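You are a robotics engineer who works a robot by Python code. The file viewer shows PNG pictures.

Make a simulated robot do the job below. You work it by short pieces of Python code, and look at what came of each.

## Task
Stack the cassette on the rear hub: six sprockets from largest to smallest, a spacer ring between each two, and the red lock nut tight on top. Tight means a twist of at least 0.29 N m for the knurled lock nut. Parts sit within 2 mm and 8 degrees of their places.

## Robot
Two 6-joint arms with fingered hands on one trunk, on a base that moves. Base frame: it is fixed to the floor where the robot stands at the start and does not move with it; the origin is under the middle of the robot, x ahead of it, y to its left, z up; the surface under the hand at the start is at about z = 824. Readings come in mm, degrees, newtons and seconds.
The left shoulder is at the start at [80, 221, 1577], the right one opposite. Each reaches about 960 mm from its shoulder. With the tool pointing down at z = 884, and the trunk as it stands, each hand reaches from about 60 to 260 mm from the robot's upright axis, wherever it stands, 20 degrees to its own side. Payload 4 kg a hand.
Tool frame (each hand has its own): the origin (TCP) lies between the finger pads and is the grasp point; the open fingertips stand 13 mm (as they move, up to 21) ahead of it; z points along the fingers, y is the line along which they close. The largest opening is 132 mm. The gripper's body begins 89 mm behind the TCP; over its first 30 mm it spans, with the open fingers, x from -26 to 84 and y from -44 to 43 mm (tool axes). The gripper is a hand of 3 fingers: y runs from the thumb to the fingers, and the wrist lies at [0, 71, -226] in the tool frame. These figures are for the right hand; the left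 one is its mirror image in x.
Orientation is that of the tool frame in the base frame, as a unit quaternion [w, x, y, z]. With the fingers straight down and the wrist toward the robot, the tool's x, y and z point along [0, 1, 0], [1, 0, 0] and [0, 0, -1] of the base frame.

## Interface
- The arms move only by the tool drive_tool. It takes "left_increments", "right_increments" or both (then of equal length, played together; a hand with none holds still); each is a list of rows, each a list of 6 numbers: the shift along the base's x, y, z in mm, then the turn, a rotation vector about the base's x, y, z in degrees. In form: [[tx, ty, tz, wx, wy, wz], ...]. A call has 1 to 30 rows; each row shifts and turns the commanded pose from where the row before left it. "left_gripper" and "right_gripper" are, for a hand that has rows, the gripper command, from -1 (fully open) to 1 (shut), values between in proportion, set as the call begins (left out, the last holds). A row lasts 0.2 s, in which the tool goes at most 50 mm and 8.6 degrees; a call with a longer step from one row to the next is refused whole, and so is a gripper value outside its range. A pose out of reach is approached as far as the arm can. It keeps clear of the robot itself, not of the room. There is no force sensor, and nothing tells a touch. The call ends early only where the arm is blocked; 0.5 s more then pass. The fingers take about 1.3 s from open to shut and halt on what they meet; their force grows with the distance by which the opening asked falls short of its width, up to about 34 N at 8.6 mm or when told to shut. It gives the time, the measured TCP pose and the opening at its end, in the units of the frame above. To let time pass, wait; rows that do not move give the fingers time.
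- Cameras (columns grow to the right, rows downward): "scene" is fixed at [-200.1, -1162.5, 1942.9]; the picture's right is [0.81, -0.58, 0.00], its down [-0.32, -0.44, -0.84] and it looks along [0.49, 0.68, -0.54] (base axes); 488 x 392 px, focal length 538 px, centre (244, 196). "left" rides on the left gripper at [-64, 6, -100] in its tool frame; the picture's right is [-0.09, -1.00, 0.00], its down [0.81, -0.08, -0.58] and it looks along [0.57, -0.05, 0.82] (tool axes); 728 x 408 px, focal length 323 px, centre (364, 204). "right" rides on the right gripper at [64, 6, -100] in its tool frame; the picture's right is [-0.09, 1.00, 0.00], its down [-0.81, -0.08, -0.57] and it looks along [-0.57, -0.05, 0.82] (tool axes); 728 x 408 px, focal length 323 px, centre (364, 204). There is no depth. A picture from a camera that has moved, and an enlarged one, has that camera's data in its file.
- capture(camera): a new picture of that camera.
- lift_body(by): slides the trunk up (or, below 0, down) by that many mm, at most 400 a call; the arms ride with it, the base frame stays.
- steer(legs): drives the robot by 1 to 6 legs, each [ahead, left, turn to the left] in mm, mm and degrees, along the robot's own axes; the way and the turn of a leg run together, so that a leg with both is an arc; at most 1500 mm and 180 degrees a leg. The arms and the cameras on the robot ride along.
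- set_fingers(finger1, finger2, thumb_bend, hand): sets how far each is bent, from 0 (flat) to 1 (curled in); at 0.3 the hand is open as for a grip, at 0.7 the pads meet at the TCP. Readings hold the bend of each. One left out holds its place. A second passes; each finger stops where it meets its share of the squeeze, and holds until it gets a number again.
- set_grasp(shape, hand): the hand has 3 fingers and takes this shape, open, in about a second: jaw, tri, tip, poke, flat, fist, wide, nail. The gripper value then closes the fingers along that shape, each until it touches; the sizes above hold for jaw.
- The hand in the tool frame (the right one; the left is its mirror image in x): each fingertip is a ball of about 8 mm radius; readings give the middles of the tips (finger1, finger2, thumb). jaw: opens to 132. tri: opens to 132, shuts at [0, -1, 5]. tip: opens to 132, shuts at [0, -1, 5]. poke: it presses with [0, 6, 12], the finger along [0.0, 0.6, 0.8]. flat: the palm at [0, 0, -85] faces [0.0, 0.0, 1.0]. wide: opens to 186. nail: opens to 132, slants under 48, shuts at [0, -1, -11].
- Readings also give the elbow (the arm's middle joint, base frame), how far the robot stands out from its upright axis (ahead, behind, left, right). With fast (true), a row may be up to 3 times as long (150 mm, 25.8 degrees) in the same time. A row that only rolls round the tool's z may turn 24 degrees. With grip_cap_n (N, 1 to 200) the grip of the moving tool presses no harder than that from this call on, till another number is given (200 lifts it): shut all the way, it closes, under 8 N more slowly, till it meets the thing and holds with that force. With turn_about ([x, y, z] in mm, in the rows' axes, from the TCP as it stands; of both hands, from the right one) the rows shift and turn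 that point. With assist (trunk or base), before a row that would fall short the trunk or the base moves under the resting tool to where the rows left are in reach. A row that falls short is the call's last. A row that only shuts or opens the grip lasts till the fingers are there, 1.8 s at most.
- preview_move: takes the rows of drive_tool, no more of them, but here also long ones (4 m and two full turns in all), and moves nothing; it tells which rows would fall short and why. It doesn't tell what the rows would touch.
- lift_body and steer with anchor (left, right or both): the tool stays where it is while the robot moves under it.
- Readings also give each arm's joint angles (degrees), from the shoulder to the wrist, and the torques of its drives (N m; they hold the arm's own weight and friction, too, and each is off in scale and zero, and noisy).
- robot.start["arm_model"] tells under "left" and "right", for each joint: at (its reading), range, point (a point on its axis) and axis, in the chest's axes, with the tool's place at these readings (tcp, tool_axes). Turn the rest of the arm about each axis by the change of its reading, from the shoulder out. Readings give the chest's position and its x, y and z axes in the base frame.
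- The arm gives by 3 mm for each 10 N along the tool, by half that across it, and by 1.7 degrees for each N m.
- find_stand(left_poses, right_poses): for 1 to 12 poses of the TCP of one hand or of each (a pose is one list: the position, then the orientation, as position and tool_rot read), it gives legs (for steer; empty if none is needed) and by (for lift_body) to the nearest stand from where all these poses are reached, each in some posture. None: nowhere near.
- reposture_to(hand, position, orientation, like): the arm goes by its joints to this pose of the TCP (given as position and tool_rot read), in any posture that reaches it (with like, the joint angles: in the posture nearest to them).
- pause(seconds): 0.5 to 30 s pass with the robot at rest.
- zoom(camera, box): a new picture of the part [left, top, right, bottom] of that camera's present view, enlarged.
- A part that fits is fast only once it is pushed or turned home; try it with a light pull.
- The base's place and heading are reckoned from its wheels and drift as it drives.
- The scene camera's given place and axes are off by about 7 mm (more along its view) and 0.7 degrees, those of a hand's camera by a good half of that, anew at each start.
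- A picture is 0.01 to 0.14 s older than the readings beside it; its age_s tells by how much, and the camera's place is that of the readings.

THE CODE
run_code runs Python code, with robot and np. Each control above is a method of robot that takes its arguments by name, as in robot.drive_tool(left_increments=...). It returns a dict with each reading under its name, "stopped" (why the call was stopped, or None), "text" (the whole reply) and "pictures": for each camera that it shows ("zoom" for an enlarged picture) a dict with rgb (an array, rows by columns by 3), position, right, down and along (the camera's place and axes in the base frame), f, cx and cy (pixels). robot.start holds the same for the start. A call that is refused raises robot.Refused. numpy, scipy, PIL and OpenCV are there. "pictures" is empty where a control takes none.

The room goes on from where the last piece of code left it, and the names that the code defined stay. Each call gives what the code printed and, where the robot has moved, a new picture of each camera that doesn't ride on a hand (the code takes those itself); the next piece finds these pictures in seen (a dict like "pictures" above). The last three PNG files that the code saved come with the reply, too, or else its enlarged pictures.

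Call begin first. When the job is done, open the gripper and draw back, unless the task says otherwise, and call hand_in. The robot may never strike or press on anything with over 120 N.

Request:
begin()

```text
The code runs in /workdir/runs/start0.
t: 0.0
left_position: [442.1, 593.9, 985.0]
left_tool_rot: [0.0, 0.707, 0.707, -0.001]
left_opening: 131.9
left_shape: jaw
left_bend: [0.3, 0.3, 0.3]
left_fingertips: [[-11.9, 74.2, 5.2], [11.6, 74.5, 5.5], [0.1, -75.8, 3.9]]
left_joint angles: [40.9, 31.9, 0.0, 53.6, -27.6, -114.9, -46.0]
left_joint torques: [0.85, 18.41, -0.69, 6.01, -0.18, -0.46, 0.16]
left_elbow: [252.7, 372.0, 1279.6]
right_position: [614.2, -127.9, 985.6]
right_tool_rot: [0.001, 0.707, 0.707, -0.002]
right_opening: 131.7
right_shape: jaw
right_bend: [0.3, 0.3, 0.3]
right_fingertips: [[12.1, 74.3, 4.9], [-12.0, 74.1, 4.7], [0.3, -74.8, 4.0]]
right_joint angles: [-8.6, 43.5, 0.0, 32.9, 6.1, -115.9, 9.3]
right_joint torques: [0.43, 21.22, -0.36, 3.39, 0.34, -0.38, 0.43]
right_elbow: [363.4, -177.7, 1333.7]
trunk travel left (down, up): [-829.0, 11.0]
robot x, y, heading: [-3.4, 2.3, -0.1]
stands out: [745.0, 290.0, 650.0, 300.0]
chest position: [4.4, 1.8, 1576.8]
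chest axes: [[1.0, 0.0, -0.0032], [0.0, 1.0, -0.0013], [0.0032, 0.0013, 1.0]]
at 0 s; pictures: scene
```

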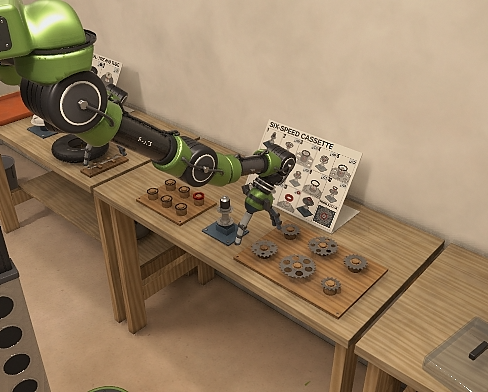

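```python
from PIL import Image
import json
print(robot.start.keys())
print(json.dumps(robot.start['arm_model'],default=str)[:3500])
def save(p,name):
    Image.fromarray(np.asarray(p['rgb']).astype('uint8')).save(name)
r=robot.zoom(camera='scene',box=[250,110,380,240]); save(r['pictures']['zoom'],'a.png'); print({k:v for k,v in r['pictures']['zoom'].items() if k!='rgb'})
r=robot.zoom(camera='scene',box=[120,160,260,260]); save(r['pictures']['zoom'],'b.png')
r=robot.capture(camera='right'); save(r['pictures']['right'],'c.png');print({k:v for k,v in r['pictures']['right'].items() if k!='rgb'})
print(r['text'])
```

```text
dict_keys(['stopped', 'text', 't', 'left_position', 'left_tool_rot', 'left_opening', 'left_shape', 'left_bend', 'left_fingertips', 'left_joint angles', 'left_joint torques', 'left_elbow', 'right_position', 'right_tool_rot', 'right_opening', 'right_shape', 'right_bend', 'right_fingertips', 'right_joint angles', 'right_joint torques', 'right_elbow', 'trunk travel left (down, up)', 'robot x, y, heading', 'stands out', 'chest position', 'chest axes', 'pictures', 'arm_model'])
{"left": {"at": [40.87, 31.86, 0.0, 53.55, -27.56, -114.95, -46.01], "range": [[-107.0, 107.0], [-66.0, 124.0], [0.0, 0.0], [2.0, 147.0], [-164.0, 164.0], [-115.0, 115.0], [-172.0, 172.0]], "point": [[74.7, 218.7, 104.3], [75.0, 218.8, 0.7], [120.2, 257.8, -94.7], [250.0, 369.8, -297.1], [330.3, 439.3, -343.3], [505.7, 591.0, -361.2], [461.0, 591.1, -415.0]], "axis": [[-0.0032, -0.0013, 1.0], [0.6543, -0.7562, 0.0011], [0.0, 0.0, 0.0], [0.6543, -0.7562, 0.0011], [-0.754, -0.6523, 0.0768], [0.5536, -0.6941, -0.4603], [0.6386, -0.001, 0.7695]], "slides": [false, false, false, false, false, false, false], "tcp": [436.2, 591.3, -587.2], "tool_axes": [[0.0001, 1.0, 0.0012], [1.0, -0.0001, 0.0055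], [0.0055, 0.0012, -1.0]]}, "right": {"at": [-8.59, 43.48, 0.0, 32.95, 6.12, -115.87, 9.28], "range": [[-107.0, 107.0], [-66.0, 124.0], [0.0, 0.0], [2.0, 147.0], [-164.0, 164.0], [-115.0, 115.0], [-172.0, 172.0]], "point": [[74.7, -223.0, 103.7], [75.0, -222.8, 0.1], [151.8, -211.2, -81.3], [358.1, -179.9, -245.0], [454.7, -165.2, -307.2], [678.4, -131.4, -361.1], [633.7, -131.3, -414.9]], "axis": [[0.0032, 0.0013, -1.0], [0.1493, -0.9888, -0.0008], [0.0, 0.0, 0.0], [0.1493, -0.9888, -0.0008], [0.9619, 0.1455, -0.2316], [0.1241, -0.9868, -0.1045], [-0.639, 0.0012, -0.7692]], "slides": [false, false, false, false, false, false, false], "tcp": [608.8, -131.1, -587.0], "tool_axes": [[0.0, 1.0, 0.0015], [1.0, 0.0, 0.005], [0.005, 0.0015, -1.0]]}}
{'position': array([ -200.1, -1162.5,  1942.9]), 'right': array([ 0.8126, -0.5829,  0.    ]), 'down': array([-0.3164, -0.4412, -0.8398]), 'along': array([ 0.4895,  0.6824, -0.5429]), 'f': 1623.8, 'cx': 29.9, 'cy': 259.3, 'age_s': 0.044}
{'position': array([ 621. ,  -63.7, 1087.5]), 'right': array([ 0.9956, -0.0937, -0.0026]), 'down': array([-0.0753, -0.8151,  0.5744]), 'along': array([-0.0558, -0.5716, -0.8186]), 'f': 322.7, 'cx': 364.0, 'cy': 204.0, 'age_s': 0.026}
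taken
at 0 s; pictures: a.png, b.png, c.png
```

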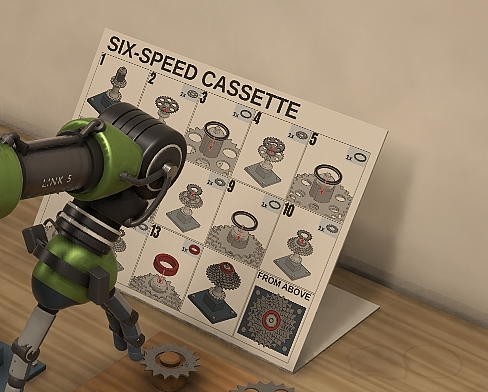

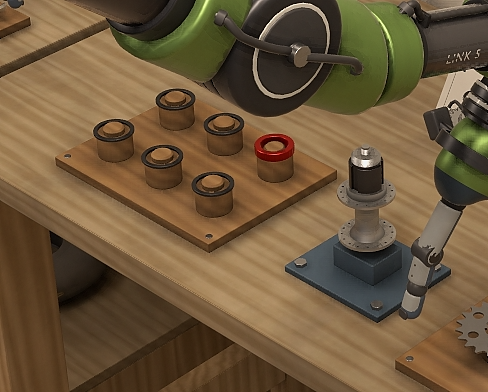

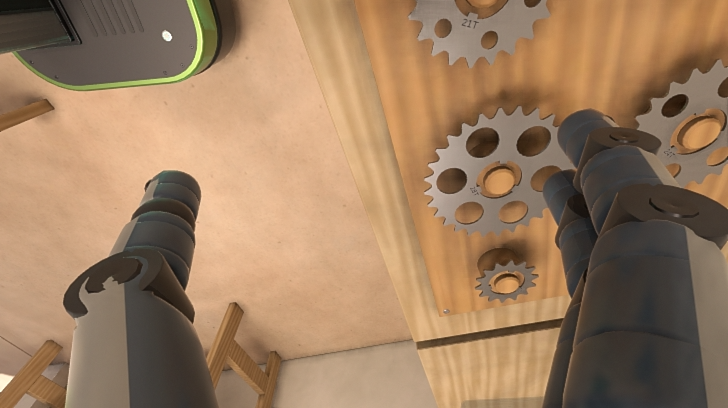

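```python
r=robot.zoom(camera='scene',box=[230,210,400,330]); save(r['pictures']['zoom'],'a.png')
r=robot.zoom(camera='scene',box=[195,185,255,255]); save(r['pictures']['zoom'],'b.png')
r=robot.capture(camera='left'); save(r['pictures']['left'],'c.png');print({k:v for k,v in r['pictures']['left'].items() if k!='rgb'})
def ray(p,u,v):
    d=np.array(p['along'])+np.array(p['right'])*(u-p['cx'])/p['f']+np.array(p['down'])*(v-p['cy'])/p['f']
    return np.array(p['position'],float),d/np.linalg.norm(d)
def hit(p,u,v,z):
    o,d=ray(p,u,v); return o+d*(z-o[2])/d[2]
def proj(p,X):
    d=np.asarray(X,float)-np.array(p['position']); z=d@np.array(p['along'])
    return np.stack([p['cx']+p['f']*(d@np.array(p['right']))/z,p['cy']+p['f']*(d@np.array(p['down']))/z],-1)
S=robot.start['pictures']['scene']
for n,(u,v,z) in dict(hubbase=(224,232,830),spr28=(297,266,860),s2=(264,248,860),s3=(322,245,860),s4=(355,262,860),s5=(331,285,860),s6=(289,230,860),nut=(198,195,860),sp1=(152,192,860),sp2=(181,207,860),sp3=(170,183,860),tablecorner=(95,187,824),tc2=(348,342,824),tc3=(445,241,824)).items():
    print(n,hit(S,u,v,z).round())
```

```text
{'position': array([ 448.9,  530.8, 1084.8]), 'right': array([-0.9958, -0.0917,  0.0018]), 'down': array([-0.0738,  0.8142,  0.5759]), 'along': array([-0.0543,  0.5732, -0.8176]), 'f': 322.7, 'cx': 364.0, 'cy': 204.0, 'age_s': 0.028}
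hubbase [614.  91. 830.]
spr28 [ 677. -220.  860.]
s2 [649. -90. 860.]
s3 [ 811. -187.  860.]
s4 [ 837. -310.  860.]
s5 [ 703. -344.  860.]
s6 [777. -62. 860.]
nut [641. 304. 860.]
sp1 [512. 422. 860.]
sp2 [550. 271. 860.]
sp3 [599. 439. 860.]
tablecorner [371. 638. 824.]
tc2 [ 614. -509.  824.]
tc3 [1199. -381.  824.]
at 0 s; pictures: a.png, b.png, c.png
```

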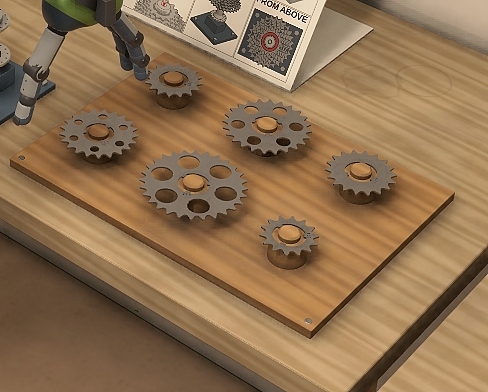

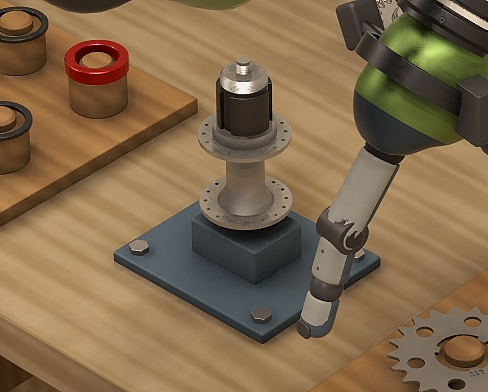

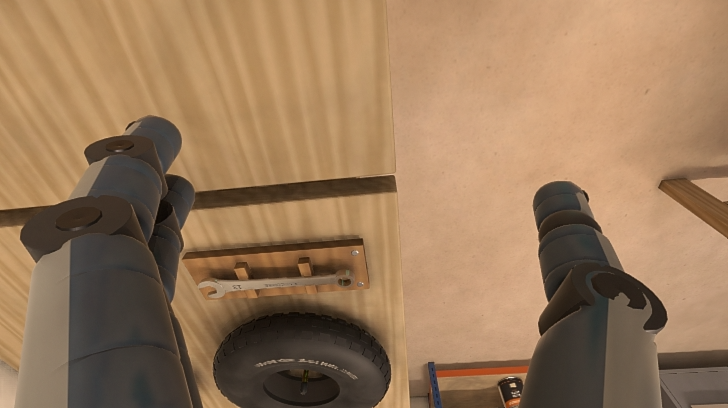

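```python
from scipy.spatial.transform import Rotation as Rot
from scipy.optimize import least_squares
import cv2, time
np.set_printoptions(suppress=True,precision=2,linewidth=160)
AM=robot.start['arm_model']
def q2R(q): return Rot.from_quat([q[1],q[2],q[3],q[0]]).as_matrix()
def R2q(R):
    x,y,z,w=Rot.from_matrix(R).as_quat(); return [float(w),float(x),float(y),float(z)]
def Rz(a): return Rot.from_euler('z',a,degrees=True).as_matrix()
R0=np.array([[0,1,0],[1,0,0],[0,0,-1.]]).T
def Rd(yaw): return Rz(yaw)@R0
def fk(hand,q):
    m=AM[hand]; R=np.eye(3); t=np.zeros(3); pts=[]
    for i in range(7):
        a=np.array(m['axis'][i]); p=np.array(m['point'][i])
        pts.append(R@p+t)
        if np.linalg.norm(a)<.5: continue
        Ri=Rot.from_rotvec(a/np.linalg.norm(a)*np.radians(q[i]-m['at'][i])).as_matrix()
        t=t+R@(p-Ri@p); R=R@Ri
    return R@np.array(m['tcp'])+t, R@np.array(m['tool_axes']).T, pts
IDX=[0,1,3,4,5,6]
def ik(hand,P,R,chest,q0,heading=0):
    H=Rz(heading); Pc=H.T@(np.array(P)-chest); Rc=H.T@R
    rg=np.array(AM[hand]['range'])[IDX]
    def full(x):
        q=np.zeros(7); q[IDX]=x; return q
    def f(x):
        p,r,_=fk(hand,full(x)); return np.r_[p-Pc,Rot.from_matrix(r@Rc.T).as_rotvec()*300]
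    s=least_squares(f,np.clip(np.array(q0)[IDX],rg[:,0]+.1,rg[:,1]-.1),bounds=(rg[:,0],rg[:,1]),max_nfev=40)
    return full(s.x),np.linalg.norm(s.fun)
st=robot.start
t0=time.time()
for ch in (1577,1400):
  for P in ([614,91,950],[677,-220,860]):
    print(ch,P)
    for sgn in (1,-1):
        q=st['right_joint angles']
        for yaw in range(0,241,30):
            q,e=ik('right',P,Rd(sgn*yaw),np.array([4.4,1.8,ch]),q)
            print('  ',sgn*yaw,q.round(),round(e,1))
print(time.time()-t0)
```

```text
1577 [614, 91, 950]
   0 [-27.  53.   0.  12.  17. -95.  24.] 55.7
   30 [-30.  53.   0.  12.   0. -99.   0.] 61.5
   60 [-33.  53.   0.  12. -17. -95. -24.] 55.9
   90 [-35.  52.   0.  12. -31. -86. -46.] 40.0
   120 [-37.  51.   0.  12. -42. -72. -67.] 16.9
   150 [-36.  55.   0.   2. -49. -51. -83.] 5.9
   180 [ -34.   54.    0.    2.  -45.  -32. -112.] 26.5
   210 [ -31.   53.    0.    2.   -7.  -19. -172.] 35.7
   240 [ -37.   50.    0.    2.  -25.  -11. -172.] 117.6
   0 [-27.  53.   0.  12.  17. -95.  24.] 55.7
   -30 [-25.  52.   0.  12.  32. -86.  46.] 39.6
   -60 [-24.  51.   0.  12.  42. -72.  67.] 16.5
   -90 [-24.  55.   0.   2.  50. -51.  84.] 6.3
   -120 [-26.  54.   0.   2.  45. -31. 113.] 26.7
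   -150 [-29.  53.   0.   2.   8. -19. 172.] 36.3
   -180 [-23.  50.   0.   2.  25. -10. 172.] 119.3
   -210 [-36.  55.   0.   2. 131.  51.  97.] 5.9
   -240 [-37.  51.   0.  12. 138.  72. 113.] 16.9
1577 [677, -220, 860]
   0 [ -0.  47.   0.  12.  -0. -89.   0.] 88.2
   30 [ -3.  46.   0.  12. -17. -86. -22.] 83.1
   60 [ -5.  45.   0.  12. -32. -78. -42.] 68.5
   90 [ -6.  44.   0.  12. -44. -64. -61.] 47.6
   120 [ -6.  43.   0.  12. -52. -47. -80.] 25.0
   150 [  -4.   41.    0.   12.  -50.  -27. -106.] 6.8
   180 [  -0.   46.    0.    2.   -8.   -8. -172.] 4.4
   210 [  -5.   43.    0.    2.  -28.   -0. -172.] 95.1
   240 [   6.   43.    0.   12. -128.   47. -100.] 24.9
   0 [ -0.  47.   0.  12.  -0. -89.   0.] 88.2
   -30 [  3.  46.   0.  12.  17. -86.  22.] 83.0
   -60 [  5.  45.   0.  12.  32. -77.  42.] 68.4
   -90 [  6.  44.   0.  12.  44. -64.  61.] 47.5
   -120 [  6.  43.   0.  12.  52. -47.  80.] 24.9
   -150 [  4.  41.   0.  12.  50. -27. 106.] 6.7
   -180 [  0.  46.   0.   2.   8.  -8. 172.] 5.0
   -210 [ -4.  41.   0.  12. 130.  27.  74.] 6.8
   -240 [ -6.  43.   0.  12. 128.  47. 100.] 25.0
1400 [614, 91, 950]
   0 [ -27.   65.    0.   14.   19. -115.   30.] 3.0
   30 [ -30.   69.    0.    7.    0. -115.    0.] 4.0
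   60 [ -33.   71.    0.    2.  -18. -109.  -27.] 0.7
   90 [-36.  70.   0.   2. -32. -99. -52.] 18.5
   120 [-37.  69.   0.   2. -40. -85. -75.] 44.3
   150 [-37.  69.   0.   2. -41. -68. -99.] 72.5
   180 [ -34.   69.    0.    2.  -30.  -51. -131.] 95.6
   210 [ -32.   69.    0.    2.   -7.  -43. -172.] 106.6
   240 [ -39.   66.    0.    2.  -19.  -37. -172.] 179.3
   0 [ -27.   65.    0.   14.   19. -115.   30.] 3.0
   -30 [-25.  70.   0.   2.  32. -99.  52.] 18.8
   -60 [-24.  69.   0.   2.  40. -85.  75.] 44.7
   -90 [-24.  69.   0.   2.  41. -68. 100.] 72.9
   -120 [-26.  69.   0.   2.  29. -51. 132.] 95.8
   -150 [-28.  69.   0.   2.   7. -43. 172.] 107.0
   -180 [-21.  66.   0.   2.  19. -37. 172.] 181.1
   -210 [-17.  58.   0.   2.  41. -17. 172.] 280.6
   -240 [-37.  69.   0.   2. 140.  85. 105.] 44.3
1400 [677, -220, 860]
   0 [  -0.   59.    0.   12.   -0. -109.    0.] 13.9
   30 [  -3.   59.    0.   12.  -18. -106.  -26.] 7.8
   60 [ -6.  63.   0.   2. -32. -92. -48.] 7.0
   90 [ -7.  62.   0.   2. -41. -78. -69.] 31.6
   120 [ -7.  61.   0.   2. -44. -61. -92.] 58.9
   150 [  -4.   60.    0.    2.  -35.  -42. -124.] 81.4
   180 [  -2.   60.    0.    2.   -7.  -32. -172.] 91.7
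   210 [  -9.   57.    0.    2.  -22.  -25. -172.] 158.5
   240 [   7.   61.    0.    2. -136.   61.  -88.] 59.0
   0 [  -0.   59.    0.   12.   -0. -109.    0.] 13.9
   -30 [   3.   59.    0.   12.   18. -106.   26.] 7.8
   -60 [  5.  63.   0.   2.  31. -91.  48.] 7.0
   -90 [  7.  62.   0.   2.  41. -78.  69.] 31.7
   -120 [  7.  61.   0.   2.  44. -61.  92.] 59.0
   -150 [  4.  60.   0.   2.  35. -42. 124.] 81.5
   -180 [  1.  60.   0.   2.   7. -32. 172.] 91.8
   -210 [  8.  57.   0.   2.  22. -25. 172.] 159.1
   -240 [ -7.  61.   0.   2. 136.  61.  88.] 58.9
5.253613710403442
at 0 s; pictures: none, as the robot has not moved
```

```python
def rv(a,deg):
    a=np.asarray(a,float); a=a/np.linalg.norm(a); t=np.radians(deg)
    K=np.array([[0,-a[2],a[1]],[a[2],0,-a[0]],[-a[1],a[0],0]]); return np.eye(3)+np.sin(t)*K+(1-np.cos(t))*K@K
def wrap(a): return (np.asarray(a)+180)%360-180
def ang(a,u,v):
    a=a/np.linalg.norm(a); u=u-a*(a@u); v=v-a*(a@v); return np.degrees(np.arctan2(a@np.cross(u,v),u@v))
def aik(hand,P,R,chest,heading=0):
    m=AM[hand]; H=Rz(heading); Pc=H.T@(np.array(P,float)-chest); Rc=H.T@R
    pt=np.array(m['point']); ax=np.array(m['axis']); at=np.array(m['at']); Rt=np.array(m['tool_axes']).T
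    wl=Rt.T@(pt[5]-np.array(m['tcp'])); W=Pc+Rc@wl
    d1=ang(ax[0],pt[5]-pt[1],W-pt[1]); R1=rv(ax[0],d1)
    Wl=R1.T@(W-pt[1]); a=pt[3]-pt[1]; b=pt[5]-pt[3]; L1=np.linalg.norm(a); L2=np.linalg.norm(b); D=np.linalg.norm(Wl)
    c=(D*D-L1*L1-L2*L2)/(2*L1*L2)
    if c>1: return []
    d4=np.degrees(np.arccos(c))-ang(ax[3],a,b); R4=rv(ax[3],d4)
    d2=ang(ax[1],a+R4@b,Wl); R2=rv(ax[1],d2)
    Rw=(R1@R2@R4).T@Rc@Rt.T
    t7=Rw@ax[6]; a5=ax[4]/np.linalg.norm(ax[4])
    cur=ang(ax[5],a5,ax[6]); th=np.degrees(np.arccos(np.clip(a5@t7/np.linalg.norm(t7),-1,1)))
    out=[]
    for s in (1,-1):
        d6=s*th-cur; R6=rv(ax[5],d6); d5=ang(a5,R6@ax[6],t7); R5=rv(a5,d5)
        R7=(R5@R6).T@Rw; d7=ang(ax[6],ax[5],R7@ax[5])
        q=wrap(at+np.array([d1,d2,0,d4,d5,d6,d7])); rg=np.array(m['range'])
        mg=np.minimum(q-rg[:,0],rg[:,1]-q); mg[3]=q[3]-12
        out.append((q,mg[IDX].min()))
    return out
print(aik('right',st['right_position'],q2R(st['right_tool_rot']),np.array(st['chest position'])))
def yawrange(hand,P,chest,heading,marg=4):
    s=''
    for yaw in range(-180,180,10):
        o=aik(hand,P,Rd(yaw),chest,heading)
        ok=[(q,m) for q,m in o if m>marg and q[5]<0]
        s+='#' if ok else '.'
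        if yaw%90==80: s+='|'
    return s
for base in ([130,-60],[90,-80]):
  for cz in (1577,1500,1420):
    ch=np.array([base[0]+8,base[1],cz]); print(ch)
    for n,h,P in [('hub lo','right',[614,91,925]),('hub hi','right',[614,91,1010]),('28','right',[677,-220,860]),('s2','right',[649,-90,860]),('s4','right',[837,-310,860]),('s4','right',[837,-310,1000]),('hub lo','left',[614,91,925]),('hub hi','left',[614,91,1010]),('nut','left',[641,304,860]),('sp3','left',[599,439,860])]:
        print('  %7s %5s'%(n,h),yawrange(h,P,ch,12))
```

```text
[(array([  -8.81,   45.55,    0.  ,   28.18, -174.06,  113.56, -170.68]), np.float64(-10.05620372507417)), (array([  -8.81,   45.55,    0.  ,   28.18,    5.93, -113.56,    9.32]), np.float64(1.4373636080414798))]
[ 138  -60 1577]
   hub lo right ####..###|#########|#########|#########|
   hub hi right ####..###|#######..|.........|...######|
       28 right ..#######|#########|#########|#########|
       s2 right ##.######|#########|#########|#########|
       s4 right ####.....|.........|.........|.....####|
       s4 right .########|####.....|.....####|########.|
   hub lo  left #########|####.....|....#####|########.|
   hub hi  left #########|#........|.......##|########.|
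      nut  left #..######|####.....|.........|#########|
      sp3  left ###.#####|#####....|.........|...######|
[ 138  -60 1500]
   hub lo right ####..###|#######..|.........|...######|
   hub hi right ####..###|#####....|.........|.....####|
       28 right ..#######|####.....|.......##|#########|
       s2 right ##..#####|######...|.........|#########|
       s4 right .########|.........|.........|########.|
       s4 right .########|##.......|.......##|########.|
   hub lo  left #########|#........|.......##|########.|
   hub hi  left .#######.|.........|.........|#######..|
      nut  left #..######|#######..|......###|#########|
      sp3  left ###.#####|#########|#########|#########|
[ 138  -60 1420]
   hub lo right ####..###|#####....|.........|.....####|
   hub hi right ####..###|####.....|.........|......###|
       28 right ..#######|##.......|.........|#########|
       s2 right ##..#####|####.....|.........|..#######|
       s4 right .########|#####....|....#####|########.|
       s4 right .########|.........|.........|########.|
   hub lo  left .#######.|.........|.........|#######..|
   hub hi  left .######..|.........|.........|.######..|
      nut  left #..######|####.....|.........|#########|
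      sp3  left ###..####|######...|.........|..#######|
[  98  -80 1577]
   hub lo right ####..###|########.|.........|..#######|
   hub hi right ####..###|########.|.........|..#######|
       28 right #.#######|#######..|....#####|#########|
       s2 right ##..#####|########.|.......##|#########|
       s4 right .........|.........|.........|.........|
       s4 right .########|#........|.........|########.|
   hub lo  left .########|#######..|.########|########.|
   hub hi  left .########|##.......|.......##|########.|
      nut  left ##.######|#........|.........|...######|
      sp3  left ###.#####|#........|.........|......###|
[  98  -80 1500]
   hub lo right ####..###|########.|.........|.########|
   hub hi right ####..###|######...|.........|....#####|
       28 right ..#######|#####....|......###|#########|
       s2 right ##..#####|#######..|........#|#########|
       s4 right .#####...|.........|.........|...######|
       s4 right .########|####.....|.....####|########.|
   hub lo  left .########|##.......|.......##|########.|
   hub hi  left .########|.........|.........|########.|
      nut  left #..######|#######..|.......##|#########|
      sp3  left ###.#####|######...|.........|.########|
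[  98  -80 1420]
   hub lo right ####..###|######...|.........|....#####|
   hub hi right ####..###|####.....|.........|.....####|
       28 right ..#######|###......|.........|#########|
       s2 right ##..#####|####.....|.........|.########|
       s4 right .########|#........|........#|########.|
       s4 right .########|#........|........#|########.|
   hub lo  left .########|.........|........#|########.|
   hub hi  left .######..|.........|.........|.#######.|
      nut  left #..######|#####....|........#|#########|
      sp3  left ###..####|#######..|.........|#########|
at 0 s; pictures: none, as the robot has not moved
```

```python
ST=dict(robot.start)
def upd(r):
    global ST
    for k,v in r.items():
        if k not in('pictures',): ST[k]=v
    if r.get('stopped'): print('STOPPED:',r['stopped'])
    return r
def pos(h): return np.array(ST[h+'_position'],float)
def rot(h): return q2R(ST[h+'_tool_rot'])
def yawof(R):
    y=R[:,1]; return np.degrees(np.arctan2(y[1],y[0]))
def tiltof(R): return np.degrees(np.arccos(np.clip(-R[2,2],-1,1)))
def rows_to(P0,R0_,P,R,step=40,rstep=7.5,dyaw=None):
    d=np.array(P,float)-P0
    w=Rot.from_matrix(R@R0_.T).as_rotvec(degrees=True)
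    n=int(max(1,np.ceil(np.linalg.norm(d)/step),np.ceil(np.linalg.norm(w)/rstep)))
    return [list(map(float,np.r_[d/n,w/n]))]*n
def drive(h,rows,**kw):
    r=None
    for i in range(0,len(rows),30):
        r=upd(robot.drive_tool(**{h+'_increments':rows[i:i+30]},**kw))
        if r.get('stopped'): break
    return r
def go(h,P=None,R=None,step=40,rstep=7.5,grip=None,quiet=False,**kw):
    P=pos(h) if P is None else np.array(P,float); R=rot(h) if R is None else R
    if grip is not None: kw[h+'_gripper']=float(grip)
    r=drive(h,rows_to(pos(h),rot(h),P,R,step,rstep),**kw)
    if not quiet: stat(h)
    return r
def stat(h):
    print(h,'t',ST['t'],'P',pos(h),'yaw %.1f tilt %.1f'%(yawof(rot(h)),tiltof(rot(h))),'open',ST[h+'_opening'],'q',np.array(ST[h+'_joint angles']))
def prev(h,P,R,step=40):
    r=robot.preview_move(**{h+'_increments':rows_to(pos(h),rot(h),P,R,step)}); print(r['text'])
prev('right',[560,-128,1060],Rd(90))
prev('left',[442,500,1060],Rd(-80))
```

```text
right hand would fall short: row 1, 2, 3, 4, 5, 6, 7, 8, 9, 10, 11, 12, 13 (row 1: joint 5 at its end (1 is at the shoulder); short by 7.0 mm and 6.0 degrees; another posture of the arm reaches the last pose; with assist the robot looks for a place from which the rows are in reach)
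right fingertips at the last pose, as now bent (base frame): [[546.0, -56.0, 1057.0], [570.0, -56.0, 1056.0], [558.0, -205.0, 1057.0]]
every row is in reach
left fingertips at the last pose, as now bent (base frame): [[442.0, 424.0, 1056.0], [466.0, 428.0, 1056.0], [428.0, 573.0, 1057.0]]
at 0 s; pictures: scene
```

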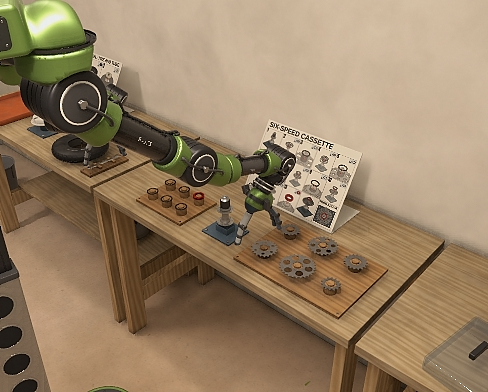

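```python
rows=rows_to(pos('right'),rot('right'),[614,-128,985],Rd(90))+rows_to(np.array([614,-128,985.]),Rd(90),[600,-128,1060],Rd(100))
print(robot.preview_move(right_increments=rows)['text'])
ch=np.array(ST['chest position'])
for P in ([614,-128,985],[600,-128,1060],[560,-128,1060],[600,-128,1100]): print(P,yawrange('right',P,ch,0,0))
```

```text
every row is in reach
right fingertips at the last pose, as now bent (base frame): [[574.0, -59.0, 1057.0], [598.0, -55.0, 1057.0], [612.0, -204.0, 1058.0]]
[614, -128, 985] #.#######|#########|#########|#########|
[600, -128, 1060] #.#######|####.....|........#|#########|
[560, -128, 1060] #.#######|###......|.........|#########|
[600, -128, 1100] #.#######|###......|.........|#########|
at 0 s; pictures: scene
```

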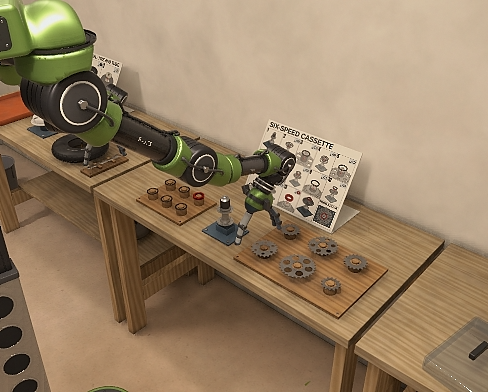

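```python
go('right',[614,-128,985],Rd(90)); go('right',[600,-128,1060],Rd(100))
go('left',[442,594,1000],Rd(-80)); go('left',[460,450,1060],Rd(-80))
def cap(h,name=None):
    r=upd(robot.capture(camera=h)); p=r['pictures'][h]; p=dict(p); p['P']=pos(h) if h!='scene' else None; p['R']=rot(h) if h!='scene' else None
    if name: save(p,name)
    return p
def zm(h,box,name=None):
    r=upd(robot.zoom(camera=h,box=[int(b) for b in box])); p=dict(r['pictures']['zoom']); p['P']=pos(h) if h!='scene' else None; p['R']=rot(h) if h!='scene' else None
    if name: save(p,name)
    return p
pr=cap('right','a.png'); pl=cap('left','b.png')
z=zm('scene',[250,110,380,240],'c.png')
print(ST['chest position'])
```

```text
right t 4.0 P [ 612.8 -129.4  987.2] yaw 90.1 tilt 0.3 open 131.7 q [-16.9  28.9   0.   58.6 -38.6 -98.7 -75.4]
right t 5.0 P [ 599.6 -127.6 1060.9] yaw 99.9 tilt 0.6 open 131.7 q [ -17.5   24.1    0.    78.6  -40.6 -104.6  -92.3]
left t 8.5 P [ 440.2  592.1 1002.4] yaw -79.9 tilt 0.2 open 131.9 q [  39.1   15.     0.    82.2  -35.1  -77.8 -117.2]
left t 9.9 P [ 460.8  449.1 1057.2] yaw -80.2 tilt 0.3 open 131.9 q [  21.8    7.     0.   101.8  -39.5  -96.7 -111.1]
[4.2, 0.9, 1577.0]
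at 10 s; pictures: scene, a.png, b.png, c.png
```

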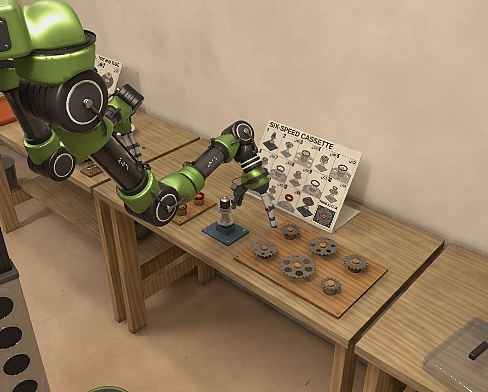

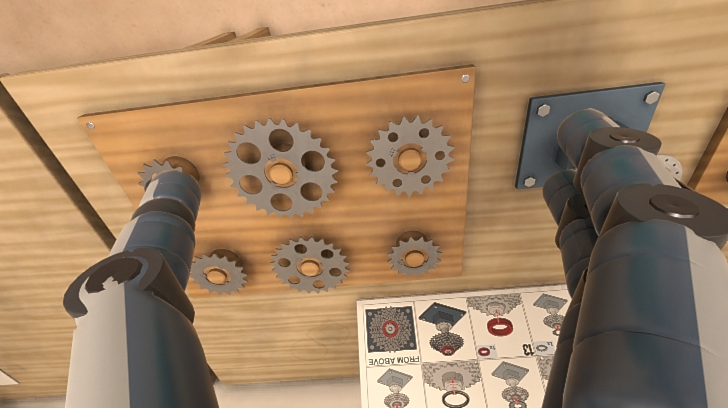

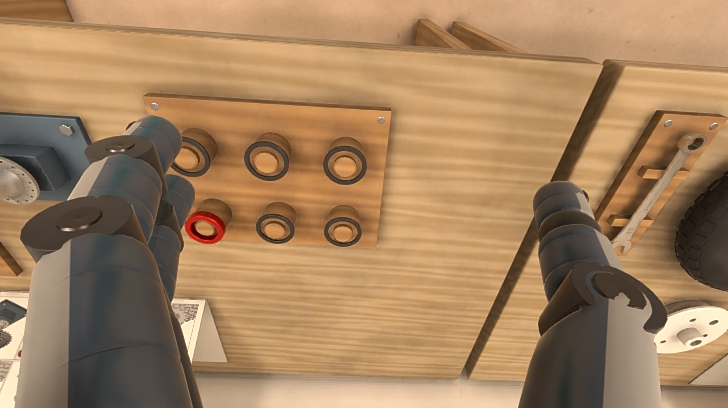

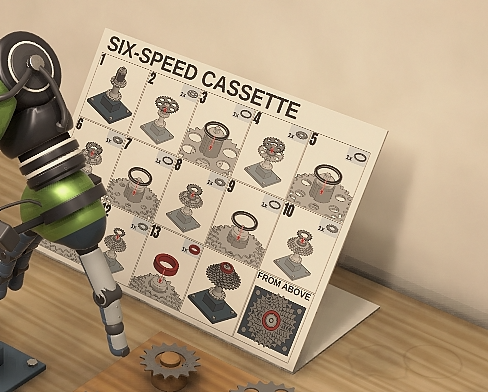

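```python
z1=zm('right',[215,115,400,219],'a.png'); print(z1['rgb'].shape,z1['f'])
z2=zm('right',[350,115,475,200],'b.png'); print(z2['rgb'].shape,z2['f'])
z3=zm('right',[350,285,570,408]); Image.fromarray(z3['rgb'][::-1,::-1]).save('c.png')
```

```text
(408, 728, 3) 1266.0
(408, 728, 3) 1548.9
at 10 s; pictures: a.png, b.png, c.png
```

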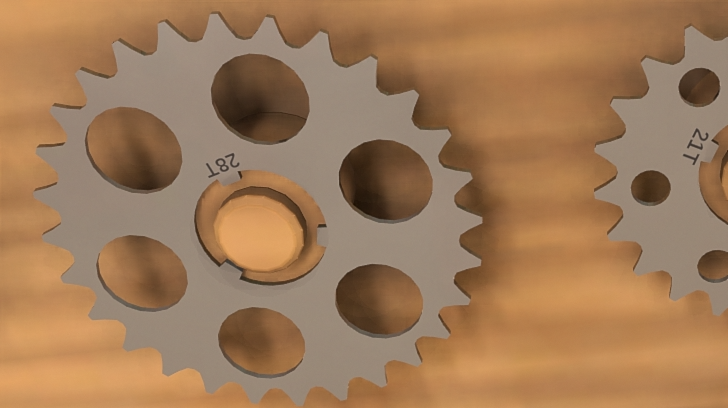

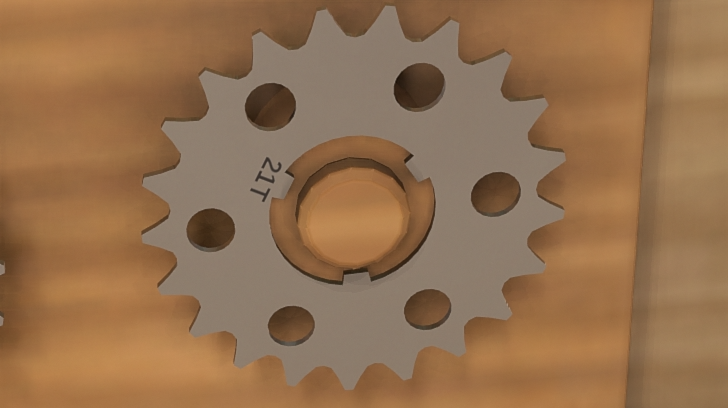

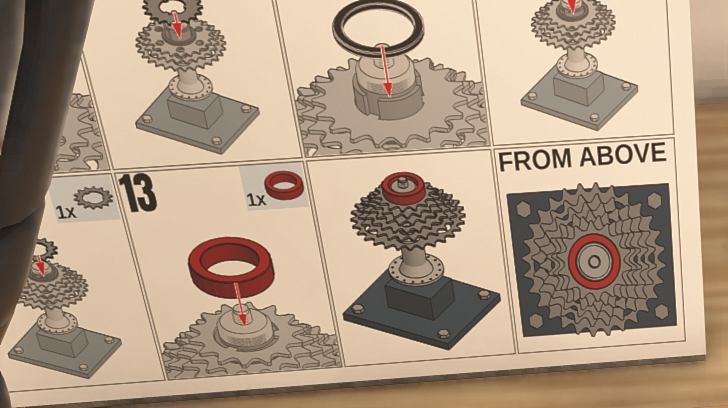

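```python
print('sheet',hit(pr,356,299,824),hit(pr,560,285,824),'edge',hit(pr,0,76,824),hit(pr,500,3,824))
go('right',[600,85,1060],Rd(100))
p1=cap('right','a.png')
print(proj(p1,[614,91,960]))
```

```text
sheet [ 955.92 -111.12  824.  ] [901.01 202.37 824.  ] edge [ 642.07 -483.37  824.  ] [544.28  -8.74 824.  ]
right t 11.8 P [ 603.    82.9 1057.8] yaw 100.1 tilt 0.3 open 131.7 q [ -36.3   44.4    0.    43.4  -36.7 -104.8  -68. ]
[370.96 124.23]
at 12 s; pictures: scene, a.png
```

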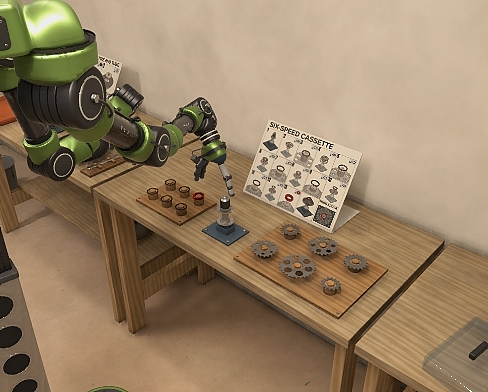

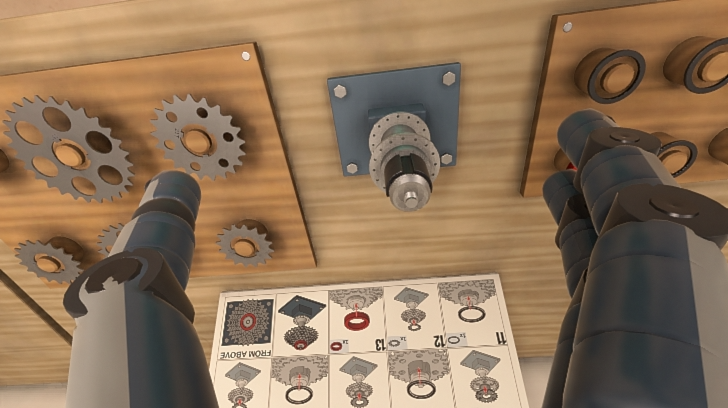

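```python
h1=zm('right',[310,105,500,220],'a.png'); stat('right')
go('right',[680,115,1060],Rd(100))
p2=cap('right','b.png'); stat('right')
```

```text
right t 11.8 P [ 603.    82.9 1057.8] yaw 100.1 tilt 0.3 open 131.7 q [ -36.3   44.4    0.    43.4  -36.7 -104.8  -68. ]
right t 12.9 P [ 631.5   96.4 1057.6] yaw 100.0 tilt 0.1 open 131.7 q [-35.7  61.4   0.   10.1 -35.4 -91.1 -58.7]
right t 12.9 P [ 631.5   96.4 1057.6] yaw 100.0 tilt 0.1 open 131.7 q [-35.7  61.4   0.   10.1 -35.4 -91.1 -58.7]
at 13 s; pictures: scene, a.png, b.png
```

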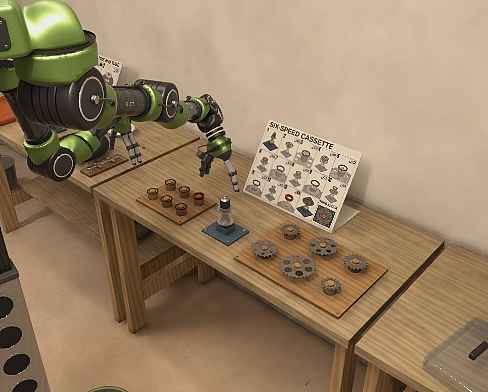

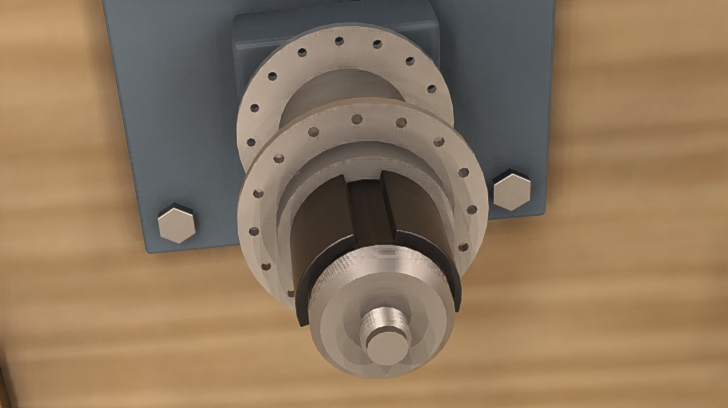

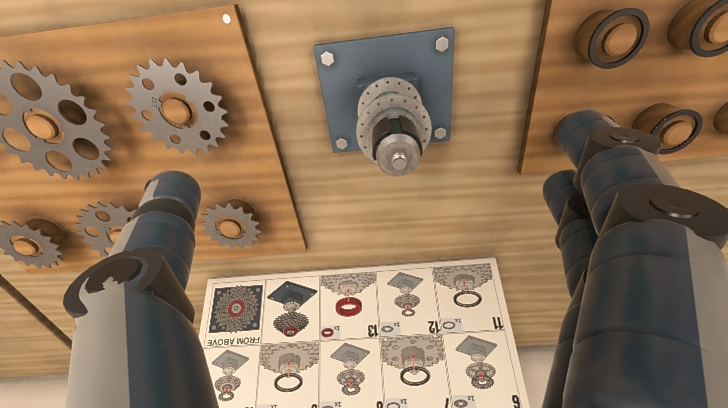

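```python
def tri(obs):
    A=np.zeros((3,3)); b=np.zeros(3)
    for p,u,v in obs:
        o,d=ray(p,u,v); M=np.eye(3)-np.outer(d,d); A+=M; b+=M@o
    X=np.linalg.solve(A,b)
    return X,[np.round(proj(p,X)-[u,v],1) for p,u,v in obs]
print('axle top',tri([(h1,388,348),(p2,399,163)]))
print('21T peg',tri([(pr,410,160),(p1,197,143),(p2,174,111)]))
print('28T peg',tri([(pr,280,174),(p1,67,155),(p2,39,126)]))
print('16T peg',tri([(pr,415,260),(p1,243,248),(p2,229,229)]))
print('bolt',tri([(pr,544,110),(p1,339,92),(p2,327,58)]))
print('board screw',tri([(pr,465,78),(p1,246,56),(p2,226,18)]))
print('ring',tri([(pl,189,159),(p1,618,78),(p2,621,40)]))
for n,(u,v) in dict(s24=(309,268),s18=(216,276),s14=(166,181)).items(): print(n,hit(pr,u,v,862))
for n,(u,v) in dict(nut=(205,229),r1=(189,159),r2=(265,161),r3=(344,165),r4=(274,230),r5=(342,232)).items(): print(n,hit(pl,u,v,862))
```

```text
axle top (array([659.36, 121.72, 979.57]), [array([-5. ,  1.4]), array([ 1.5, -0.5])])
21T peg (array([682.59, -72.63, 866.94]), [array([0.1, 0. ]), array([-1.7, -0.4]), array([1.7, 0.5])])
28T peg (array([ 708.49, -205.28,  865.8 ]), [array([ 0.1, -0.6]), array([-0.6,  0.4]), array([0.6, 0.2])])
16T peg (array([819.38, -44.65, 867.75]), [array([ 0. , -0.8]), array([-0.5,  0.9]), array([ 0.4, -0.1])])
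bolt (array([631.82,  62.39, 834.3 ]), [array([ 0.1, -0.2]), array([-0.4,  0.1]), array([0.4, 0.2])])
board screw (array([607.07, -26.16, 832.43]), [array([ 0.2, -0.5]), array([-1.1,  0.3]), array([1.2, 0.3])])
ring (array([589.79, 303.2 , 865.78]), [array([0.6, 2.3]), array([-1. , -0.6]), array([ 0.5, -2.4])])
s24 [ 850.58 -178.73  862.  ]
s18 [ 874.33 -302.27  862.  ]
s14 [ 728.98 -328.34  862.  ]
nut [681.14 315.44 862.  ]
r1 [589.7 301.  862. ]
r2 [572.16 375.67 862.  ]
r3 [555.89 454.68 862.  ]
r4 [661.9  394.18 862.  ]
r5 [644.33 472.73 862.  ]
at 13 s; pictures: none, as the robot has not moved
```

```python
def best_run(h,P,ch,hd,side):
    ys=np.arange(40,221,15)*side; ok=[]
    for y in ys:
        o=aik(h,P,Rd(y+hd),ch,hd); ok.append(any(m>5 and q[5]<0 and q[3]>25 for q,m in o))
    b=c=0
    for k in ok:
        c=c+1 if k else 0; b=max(b,c)
    return b
T=[('right',[659,121,930],1),('right',[659,121,1020],1),('right',[870,-302,860],1),('right',[683,-73,860],1),('right',[683,-73,1000],1),('left',[659,121,930],-1),('left',[659,121,1020],-1),('left',[590,302,860],-1),('left',[590,302,1000],-1),('left',[556,454,860],-1)]
res=[];t0=time.time()
for u in (120,150,180):
  for v in (-200,-140,-80):
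    for hd in (0,12,24):
      for cz in (1577,1520):
        b=Rz(11.6)@[u,v,0]; ch=np.array([b[0]+8,b[1],cz])
        sc=[best_run(h,P,ch,hd,s) for h,P,s in T]
        res.append((min(sc),sum(sc),u,v,hd,cz,sc))
res.sort(reverse=True)
for r in res[:12]: print(r)
print(time.time()-t0)
```

```text
(6, 79, 180, -140, 24, 1577, [9, 6, 12, 10, 6, 8, 6, 9, 6, 7])
(6, 79, 150, -140, 12, 1577, [7, 8, 6, 11, 7, 8, 6, 13, 6, 7])
(6, 76, 180, -140, 12, 1577, [8, 7, 9, 11, 7, 7, 6, 8, 6, 7])
(5, 80, 150, -140, 24, 1577, [10, 7, 10, 10, 6, 10, 7, 9, 6, 5])
(5, 76, 180, -200, 24, 1577, [9, 6, 7, 13, 6, 8, 6, 9, 7, 5])
(5, 73, 180, -80, 24, 1577, [8, 6, 5, 9, 6, 8, 6, 10, 6, 9])
(5, 70, 180, -200, 12, 1577, [5, 9, 5, 11, 6, 8, 5, 8, 6, 7])
(5, 70, 150, -200, 24, 1520, [9, 6, 8, 8, 5, 7, 5, 9, 6, 7])
(5, 70, 120, -80, 24, 1520, [8, 5, 5, 8, 5, 8, 6, 10, 6, 9])
(5, 69, 150, -140, 24, 1520, [7, 6, 8, 8, 6, 7, 6, 8, 5, 8])
(5, 68, 120, -140, 24, 1520, [8, 6, 6, 8, 5, 8, 6, 9, 5, 7])
(5, 67, 180, -200, 24, 1520, [8, 5, 8, 7, 5, 6, 5, 9, 6, 8])
11.59712028503418
at 13 s; pictures: none, as the robot has not moved
```

```python
go('right',[560,-60,1060],Rd(105))
print(ST['robot x, y, heading'])
# one arc leg: way and turn run together, so do the turn and the shift apart
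r=upd(robot.steer(legs=[[0,0,12]])); print(ST['robot x, y, heading'])
x,y,hd=ST['robot x, y, heading']; d=Rz(-hd)@np.array([185-x,-105-y,0])
r=upd(robot.steer(legs=[[float(d[0]),float(d[1]),0]])); print(r['text'])
pr=cap('right','a.png'); pl=cap('left','b.png')
```

```text
right t 15.0 P [ 558.8  -62.4 1059.9] yaw 105.1 tilt 0.0 open 131.7 q [ -26.3   20.8    0.    83.4  -41.6 -107.9  -90.7]
[-3.4, 2.3, -0.1]
[-0.2, 1.3, 12.0]
t: 19.3
left_position: [540.7, 431.4, 1057.1]
left_tool_rot: [-0.001, 0.982, 0.189, 0.001]
left_opening: 131.9
left_shape: jaw
left_bend: [0.3, 0.3, 0.3]
left_fingertips: [[-11.9, 74.2, 5.2], [11.6, 74.5, 5.5], [0.1, -75.8, 3.9]]
left_joint angles: [21.9, 6.9, 0.0, 101.9, -39.4, -96.7, -111.1]
left_joint torques: [0.26, 12.07, -0.37, 6.88, -0.34, 0.23, 0.19]
left_elbow: [287.2, 176.7, 1212.2]
right_position: [744.0, -47.8, 1063.0]
right_tool_rot: [0.001, -0.233, 0.973, -0.002]
right_opening: 131.7
right_shape: jaw
right_bend: [0.3, 0.3, 0.3]
right_fingertips: [[12.1, 74.3, 4.9], [-12.0, 74.1, 4.7], [0.3, -74.8, 4.0]]
right_joint angles: [-26.3, 20.8, 0.0, 83.4, -41.7, -108.0, -90.6]
right_joint torques: [0.35, 16.29, -0.74, 2.55, -0.2, 0.25, 0.54]
right_elbow: [442.4, -197.2, 1241.4]
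trunk travel left (down, up): [-830.0, 10.0]
robot x, y, heading: [184.5, -104.6, 12.0]
stands out: [598.0, 290.0, 536.0, 315.0]
chest position: [185.5, -101.8, 1578.1]
chest axes: [[0.9781, 0.2083, -0.0016], [-0.2083, 0.9781, -0.0015], [0.0013, 0.0018, 1.0]]
at 19 s; pictures: scene, a.png, b.png
```

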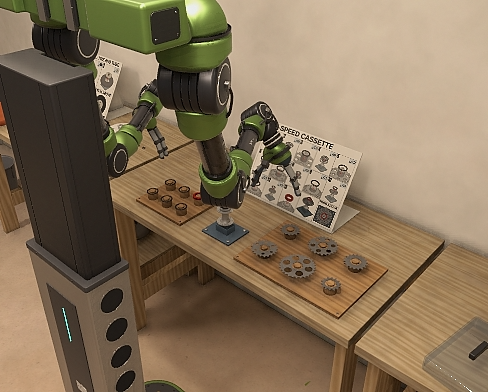

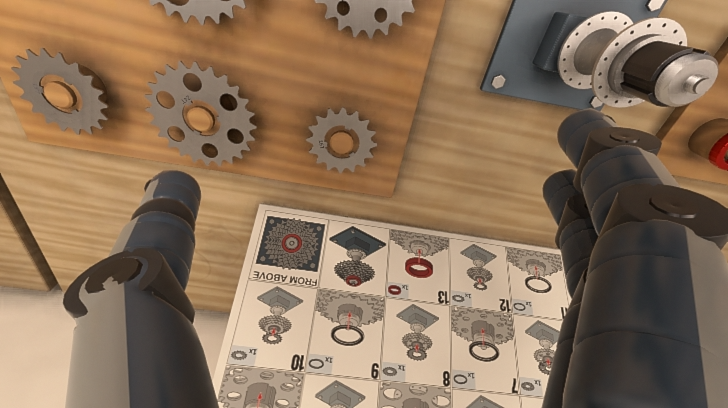

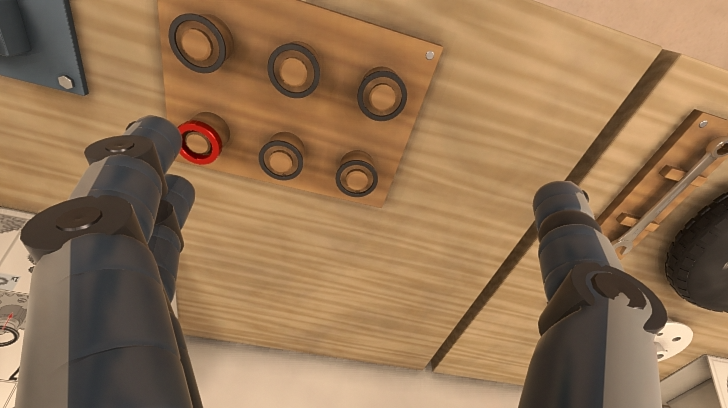

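```python
CAM={'right':dict(t=np.array([64,6,-100.]))}
def zoom_at(h,X,wmm,name=None):
    p=cap(h); c=proj(p,X); dist=(np.array(X)-p['position'])@p['along']
    hh=max(68,wmm*p['f']/dist); hh=min(hh,408); ww=hh*728/408
    l=np.clip(c[0]-ww/2,0,728-ww); t=np.clip(c[1]-hh/2,0,408-hh)
    z=zm(h,[round(l),round(t),round(l+ww),round(t+hh)],name); z['full']=p
    return z
def mosaic(ps,name,cols=2,scale=1):
    ims=[p['rgb'] if isinstance(p,dict) else p for p in ps]
    while len(ims)%cols: ims.append(np.zeros_like(ims[0]))
    M=np.vstack([np.hstack(ims[i:i+cols]) for i in range(0,len(ims),cols)])
    if scale!=1: M=cv2.resize(M,None,fx=scale,fy=scale,interpolation=cv2.INTER_AREA if scale<1 else cv2.INTER_CUBIC)
    Image.fromarray(M.astype('uint8')).save(name)
HUB=np.array([659,121,979.])
VR=[]
for (dx,dy,z,yaw) in [(0,0,1050,120),(25,15,1050,120),(0,0,1030,150),(0,0,1030,185),(-25,25,1050,200),(0,0,1020,110)]:
    go('right',[HUB[0]+dx,HUB[1]+dy,z],Rd(yaw))
    robot.pause(seconds=0.5)
    VR.append(zoom_at('right',HUB+[0,0,-30],85)); stat('right')
mosaic(VR,'a.png')
```

```text
right t 20.9 P [ 657.8  121.2 1048. ] yaw 119.8 tilt 0.2 open 131.7 q [ -45.2   31.9    0.    63.9  -37.8 -111.5  -72. ]
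right t 20.9 P [ 657.8  121.2 1048. ] yaw 119.8 tilt 0.2 open 131.7 q [ -45.2   31.9    0.    63.9  -37.8 -111.5  -72. ]
right t 22.3 P [ 685.5  134.2 1051.2] yaw 120.4 tilt 0.2 open 131.7 q [ -43.8   37.4    0.    54.7  -37.7 -107.7  -71.4]
right t 22.3 P [ 685.5  134.2 1051.2] yaw 120.4 tilt 0.2 open 131.7 q [ -43.8   37.4    0.    54.7  -37.7 -107.7  -71.4]
right t 24.3 P [ 660.3  121.1 1028.5] yaw 149.6 tilt 0.2 open 131.7 q [-45.9  25.8   0.   70.5 -40.  -93.6 -95.5]
right t 24.3 P [ 660.3  121.1 1028.5] yaw 149.6 tilt 0.2 open 131.7 q [-45.9  25.8   0.   70.5 -40.  -93.6 -95.5]
right t 26.4 P [ 657.3  121.5 1029.5] yaw -174.6 tilt 0.4 open 131.7 q [ -44.5   18.5    0.    81.6  -31.3  -74.4 -127.2]
right t 26.4 P [ 657.3  121.5 1029.5] yaw -174.6 tilt 0.4 open 131.7 q [ -44.5   18.5    0.    81.6  -31.3  -74.4 -127.2]
right t 27.7 P [ 635.   145.6 1052.5] yaw -160.3 tilt 0.4 open 131.7 q [ -46.7   18.5    0.    85.5  -25.3  -72.8 -140.4]
right t 27.7 P [ 635.   145.6 1052.5] yaw -160.3 tilt 0.4 open 131.7 q [ -46.7   18.5    0.    85.5  -25.3  -72.8 -140.4]
right t 31.2 P [ 657.3  122.6 1017.8] yaw 110.5 tilt 0.0 open 131.7 q [ -44.7   34.5    0.    54.3  -33.8 -111.2  -59.8]
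right t 31.2 P [ 657.3  122.6 1017.8] yaw 110.5 tilt 0.0 open 131.7 q [ -44.7   34.5    0.    54.3  -33.8 -111.2  -59.8]
at 32 s; pictures: scene, a.png
```

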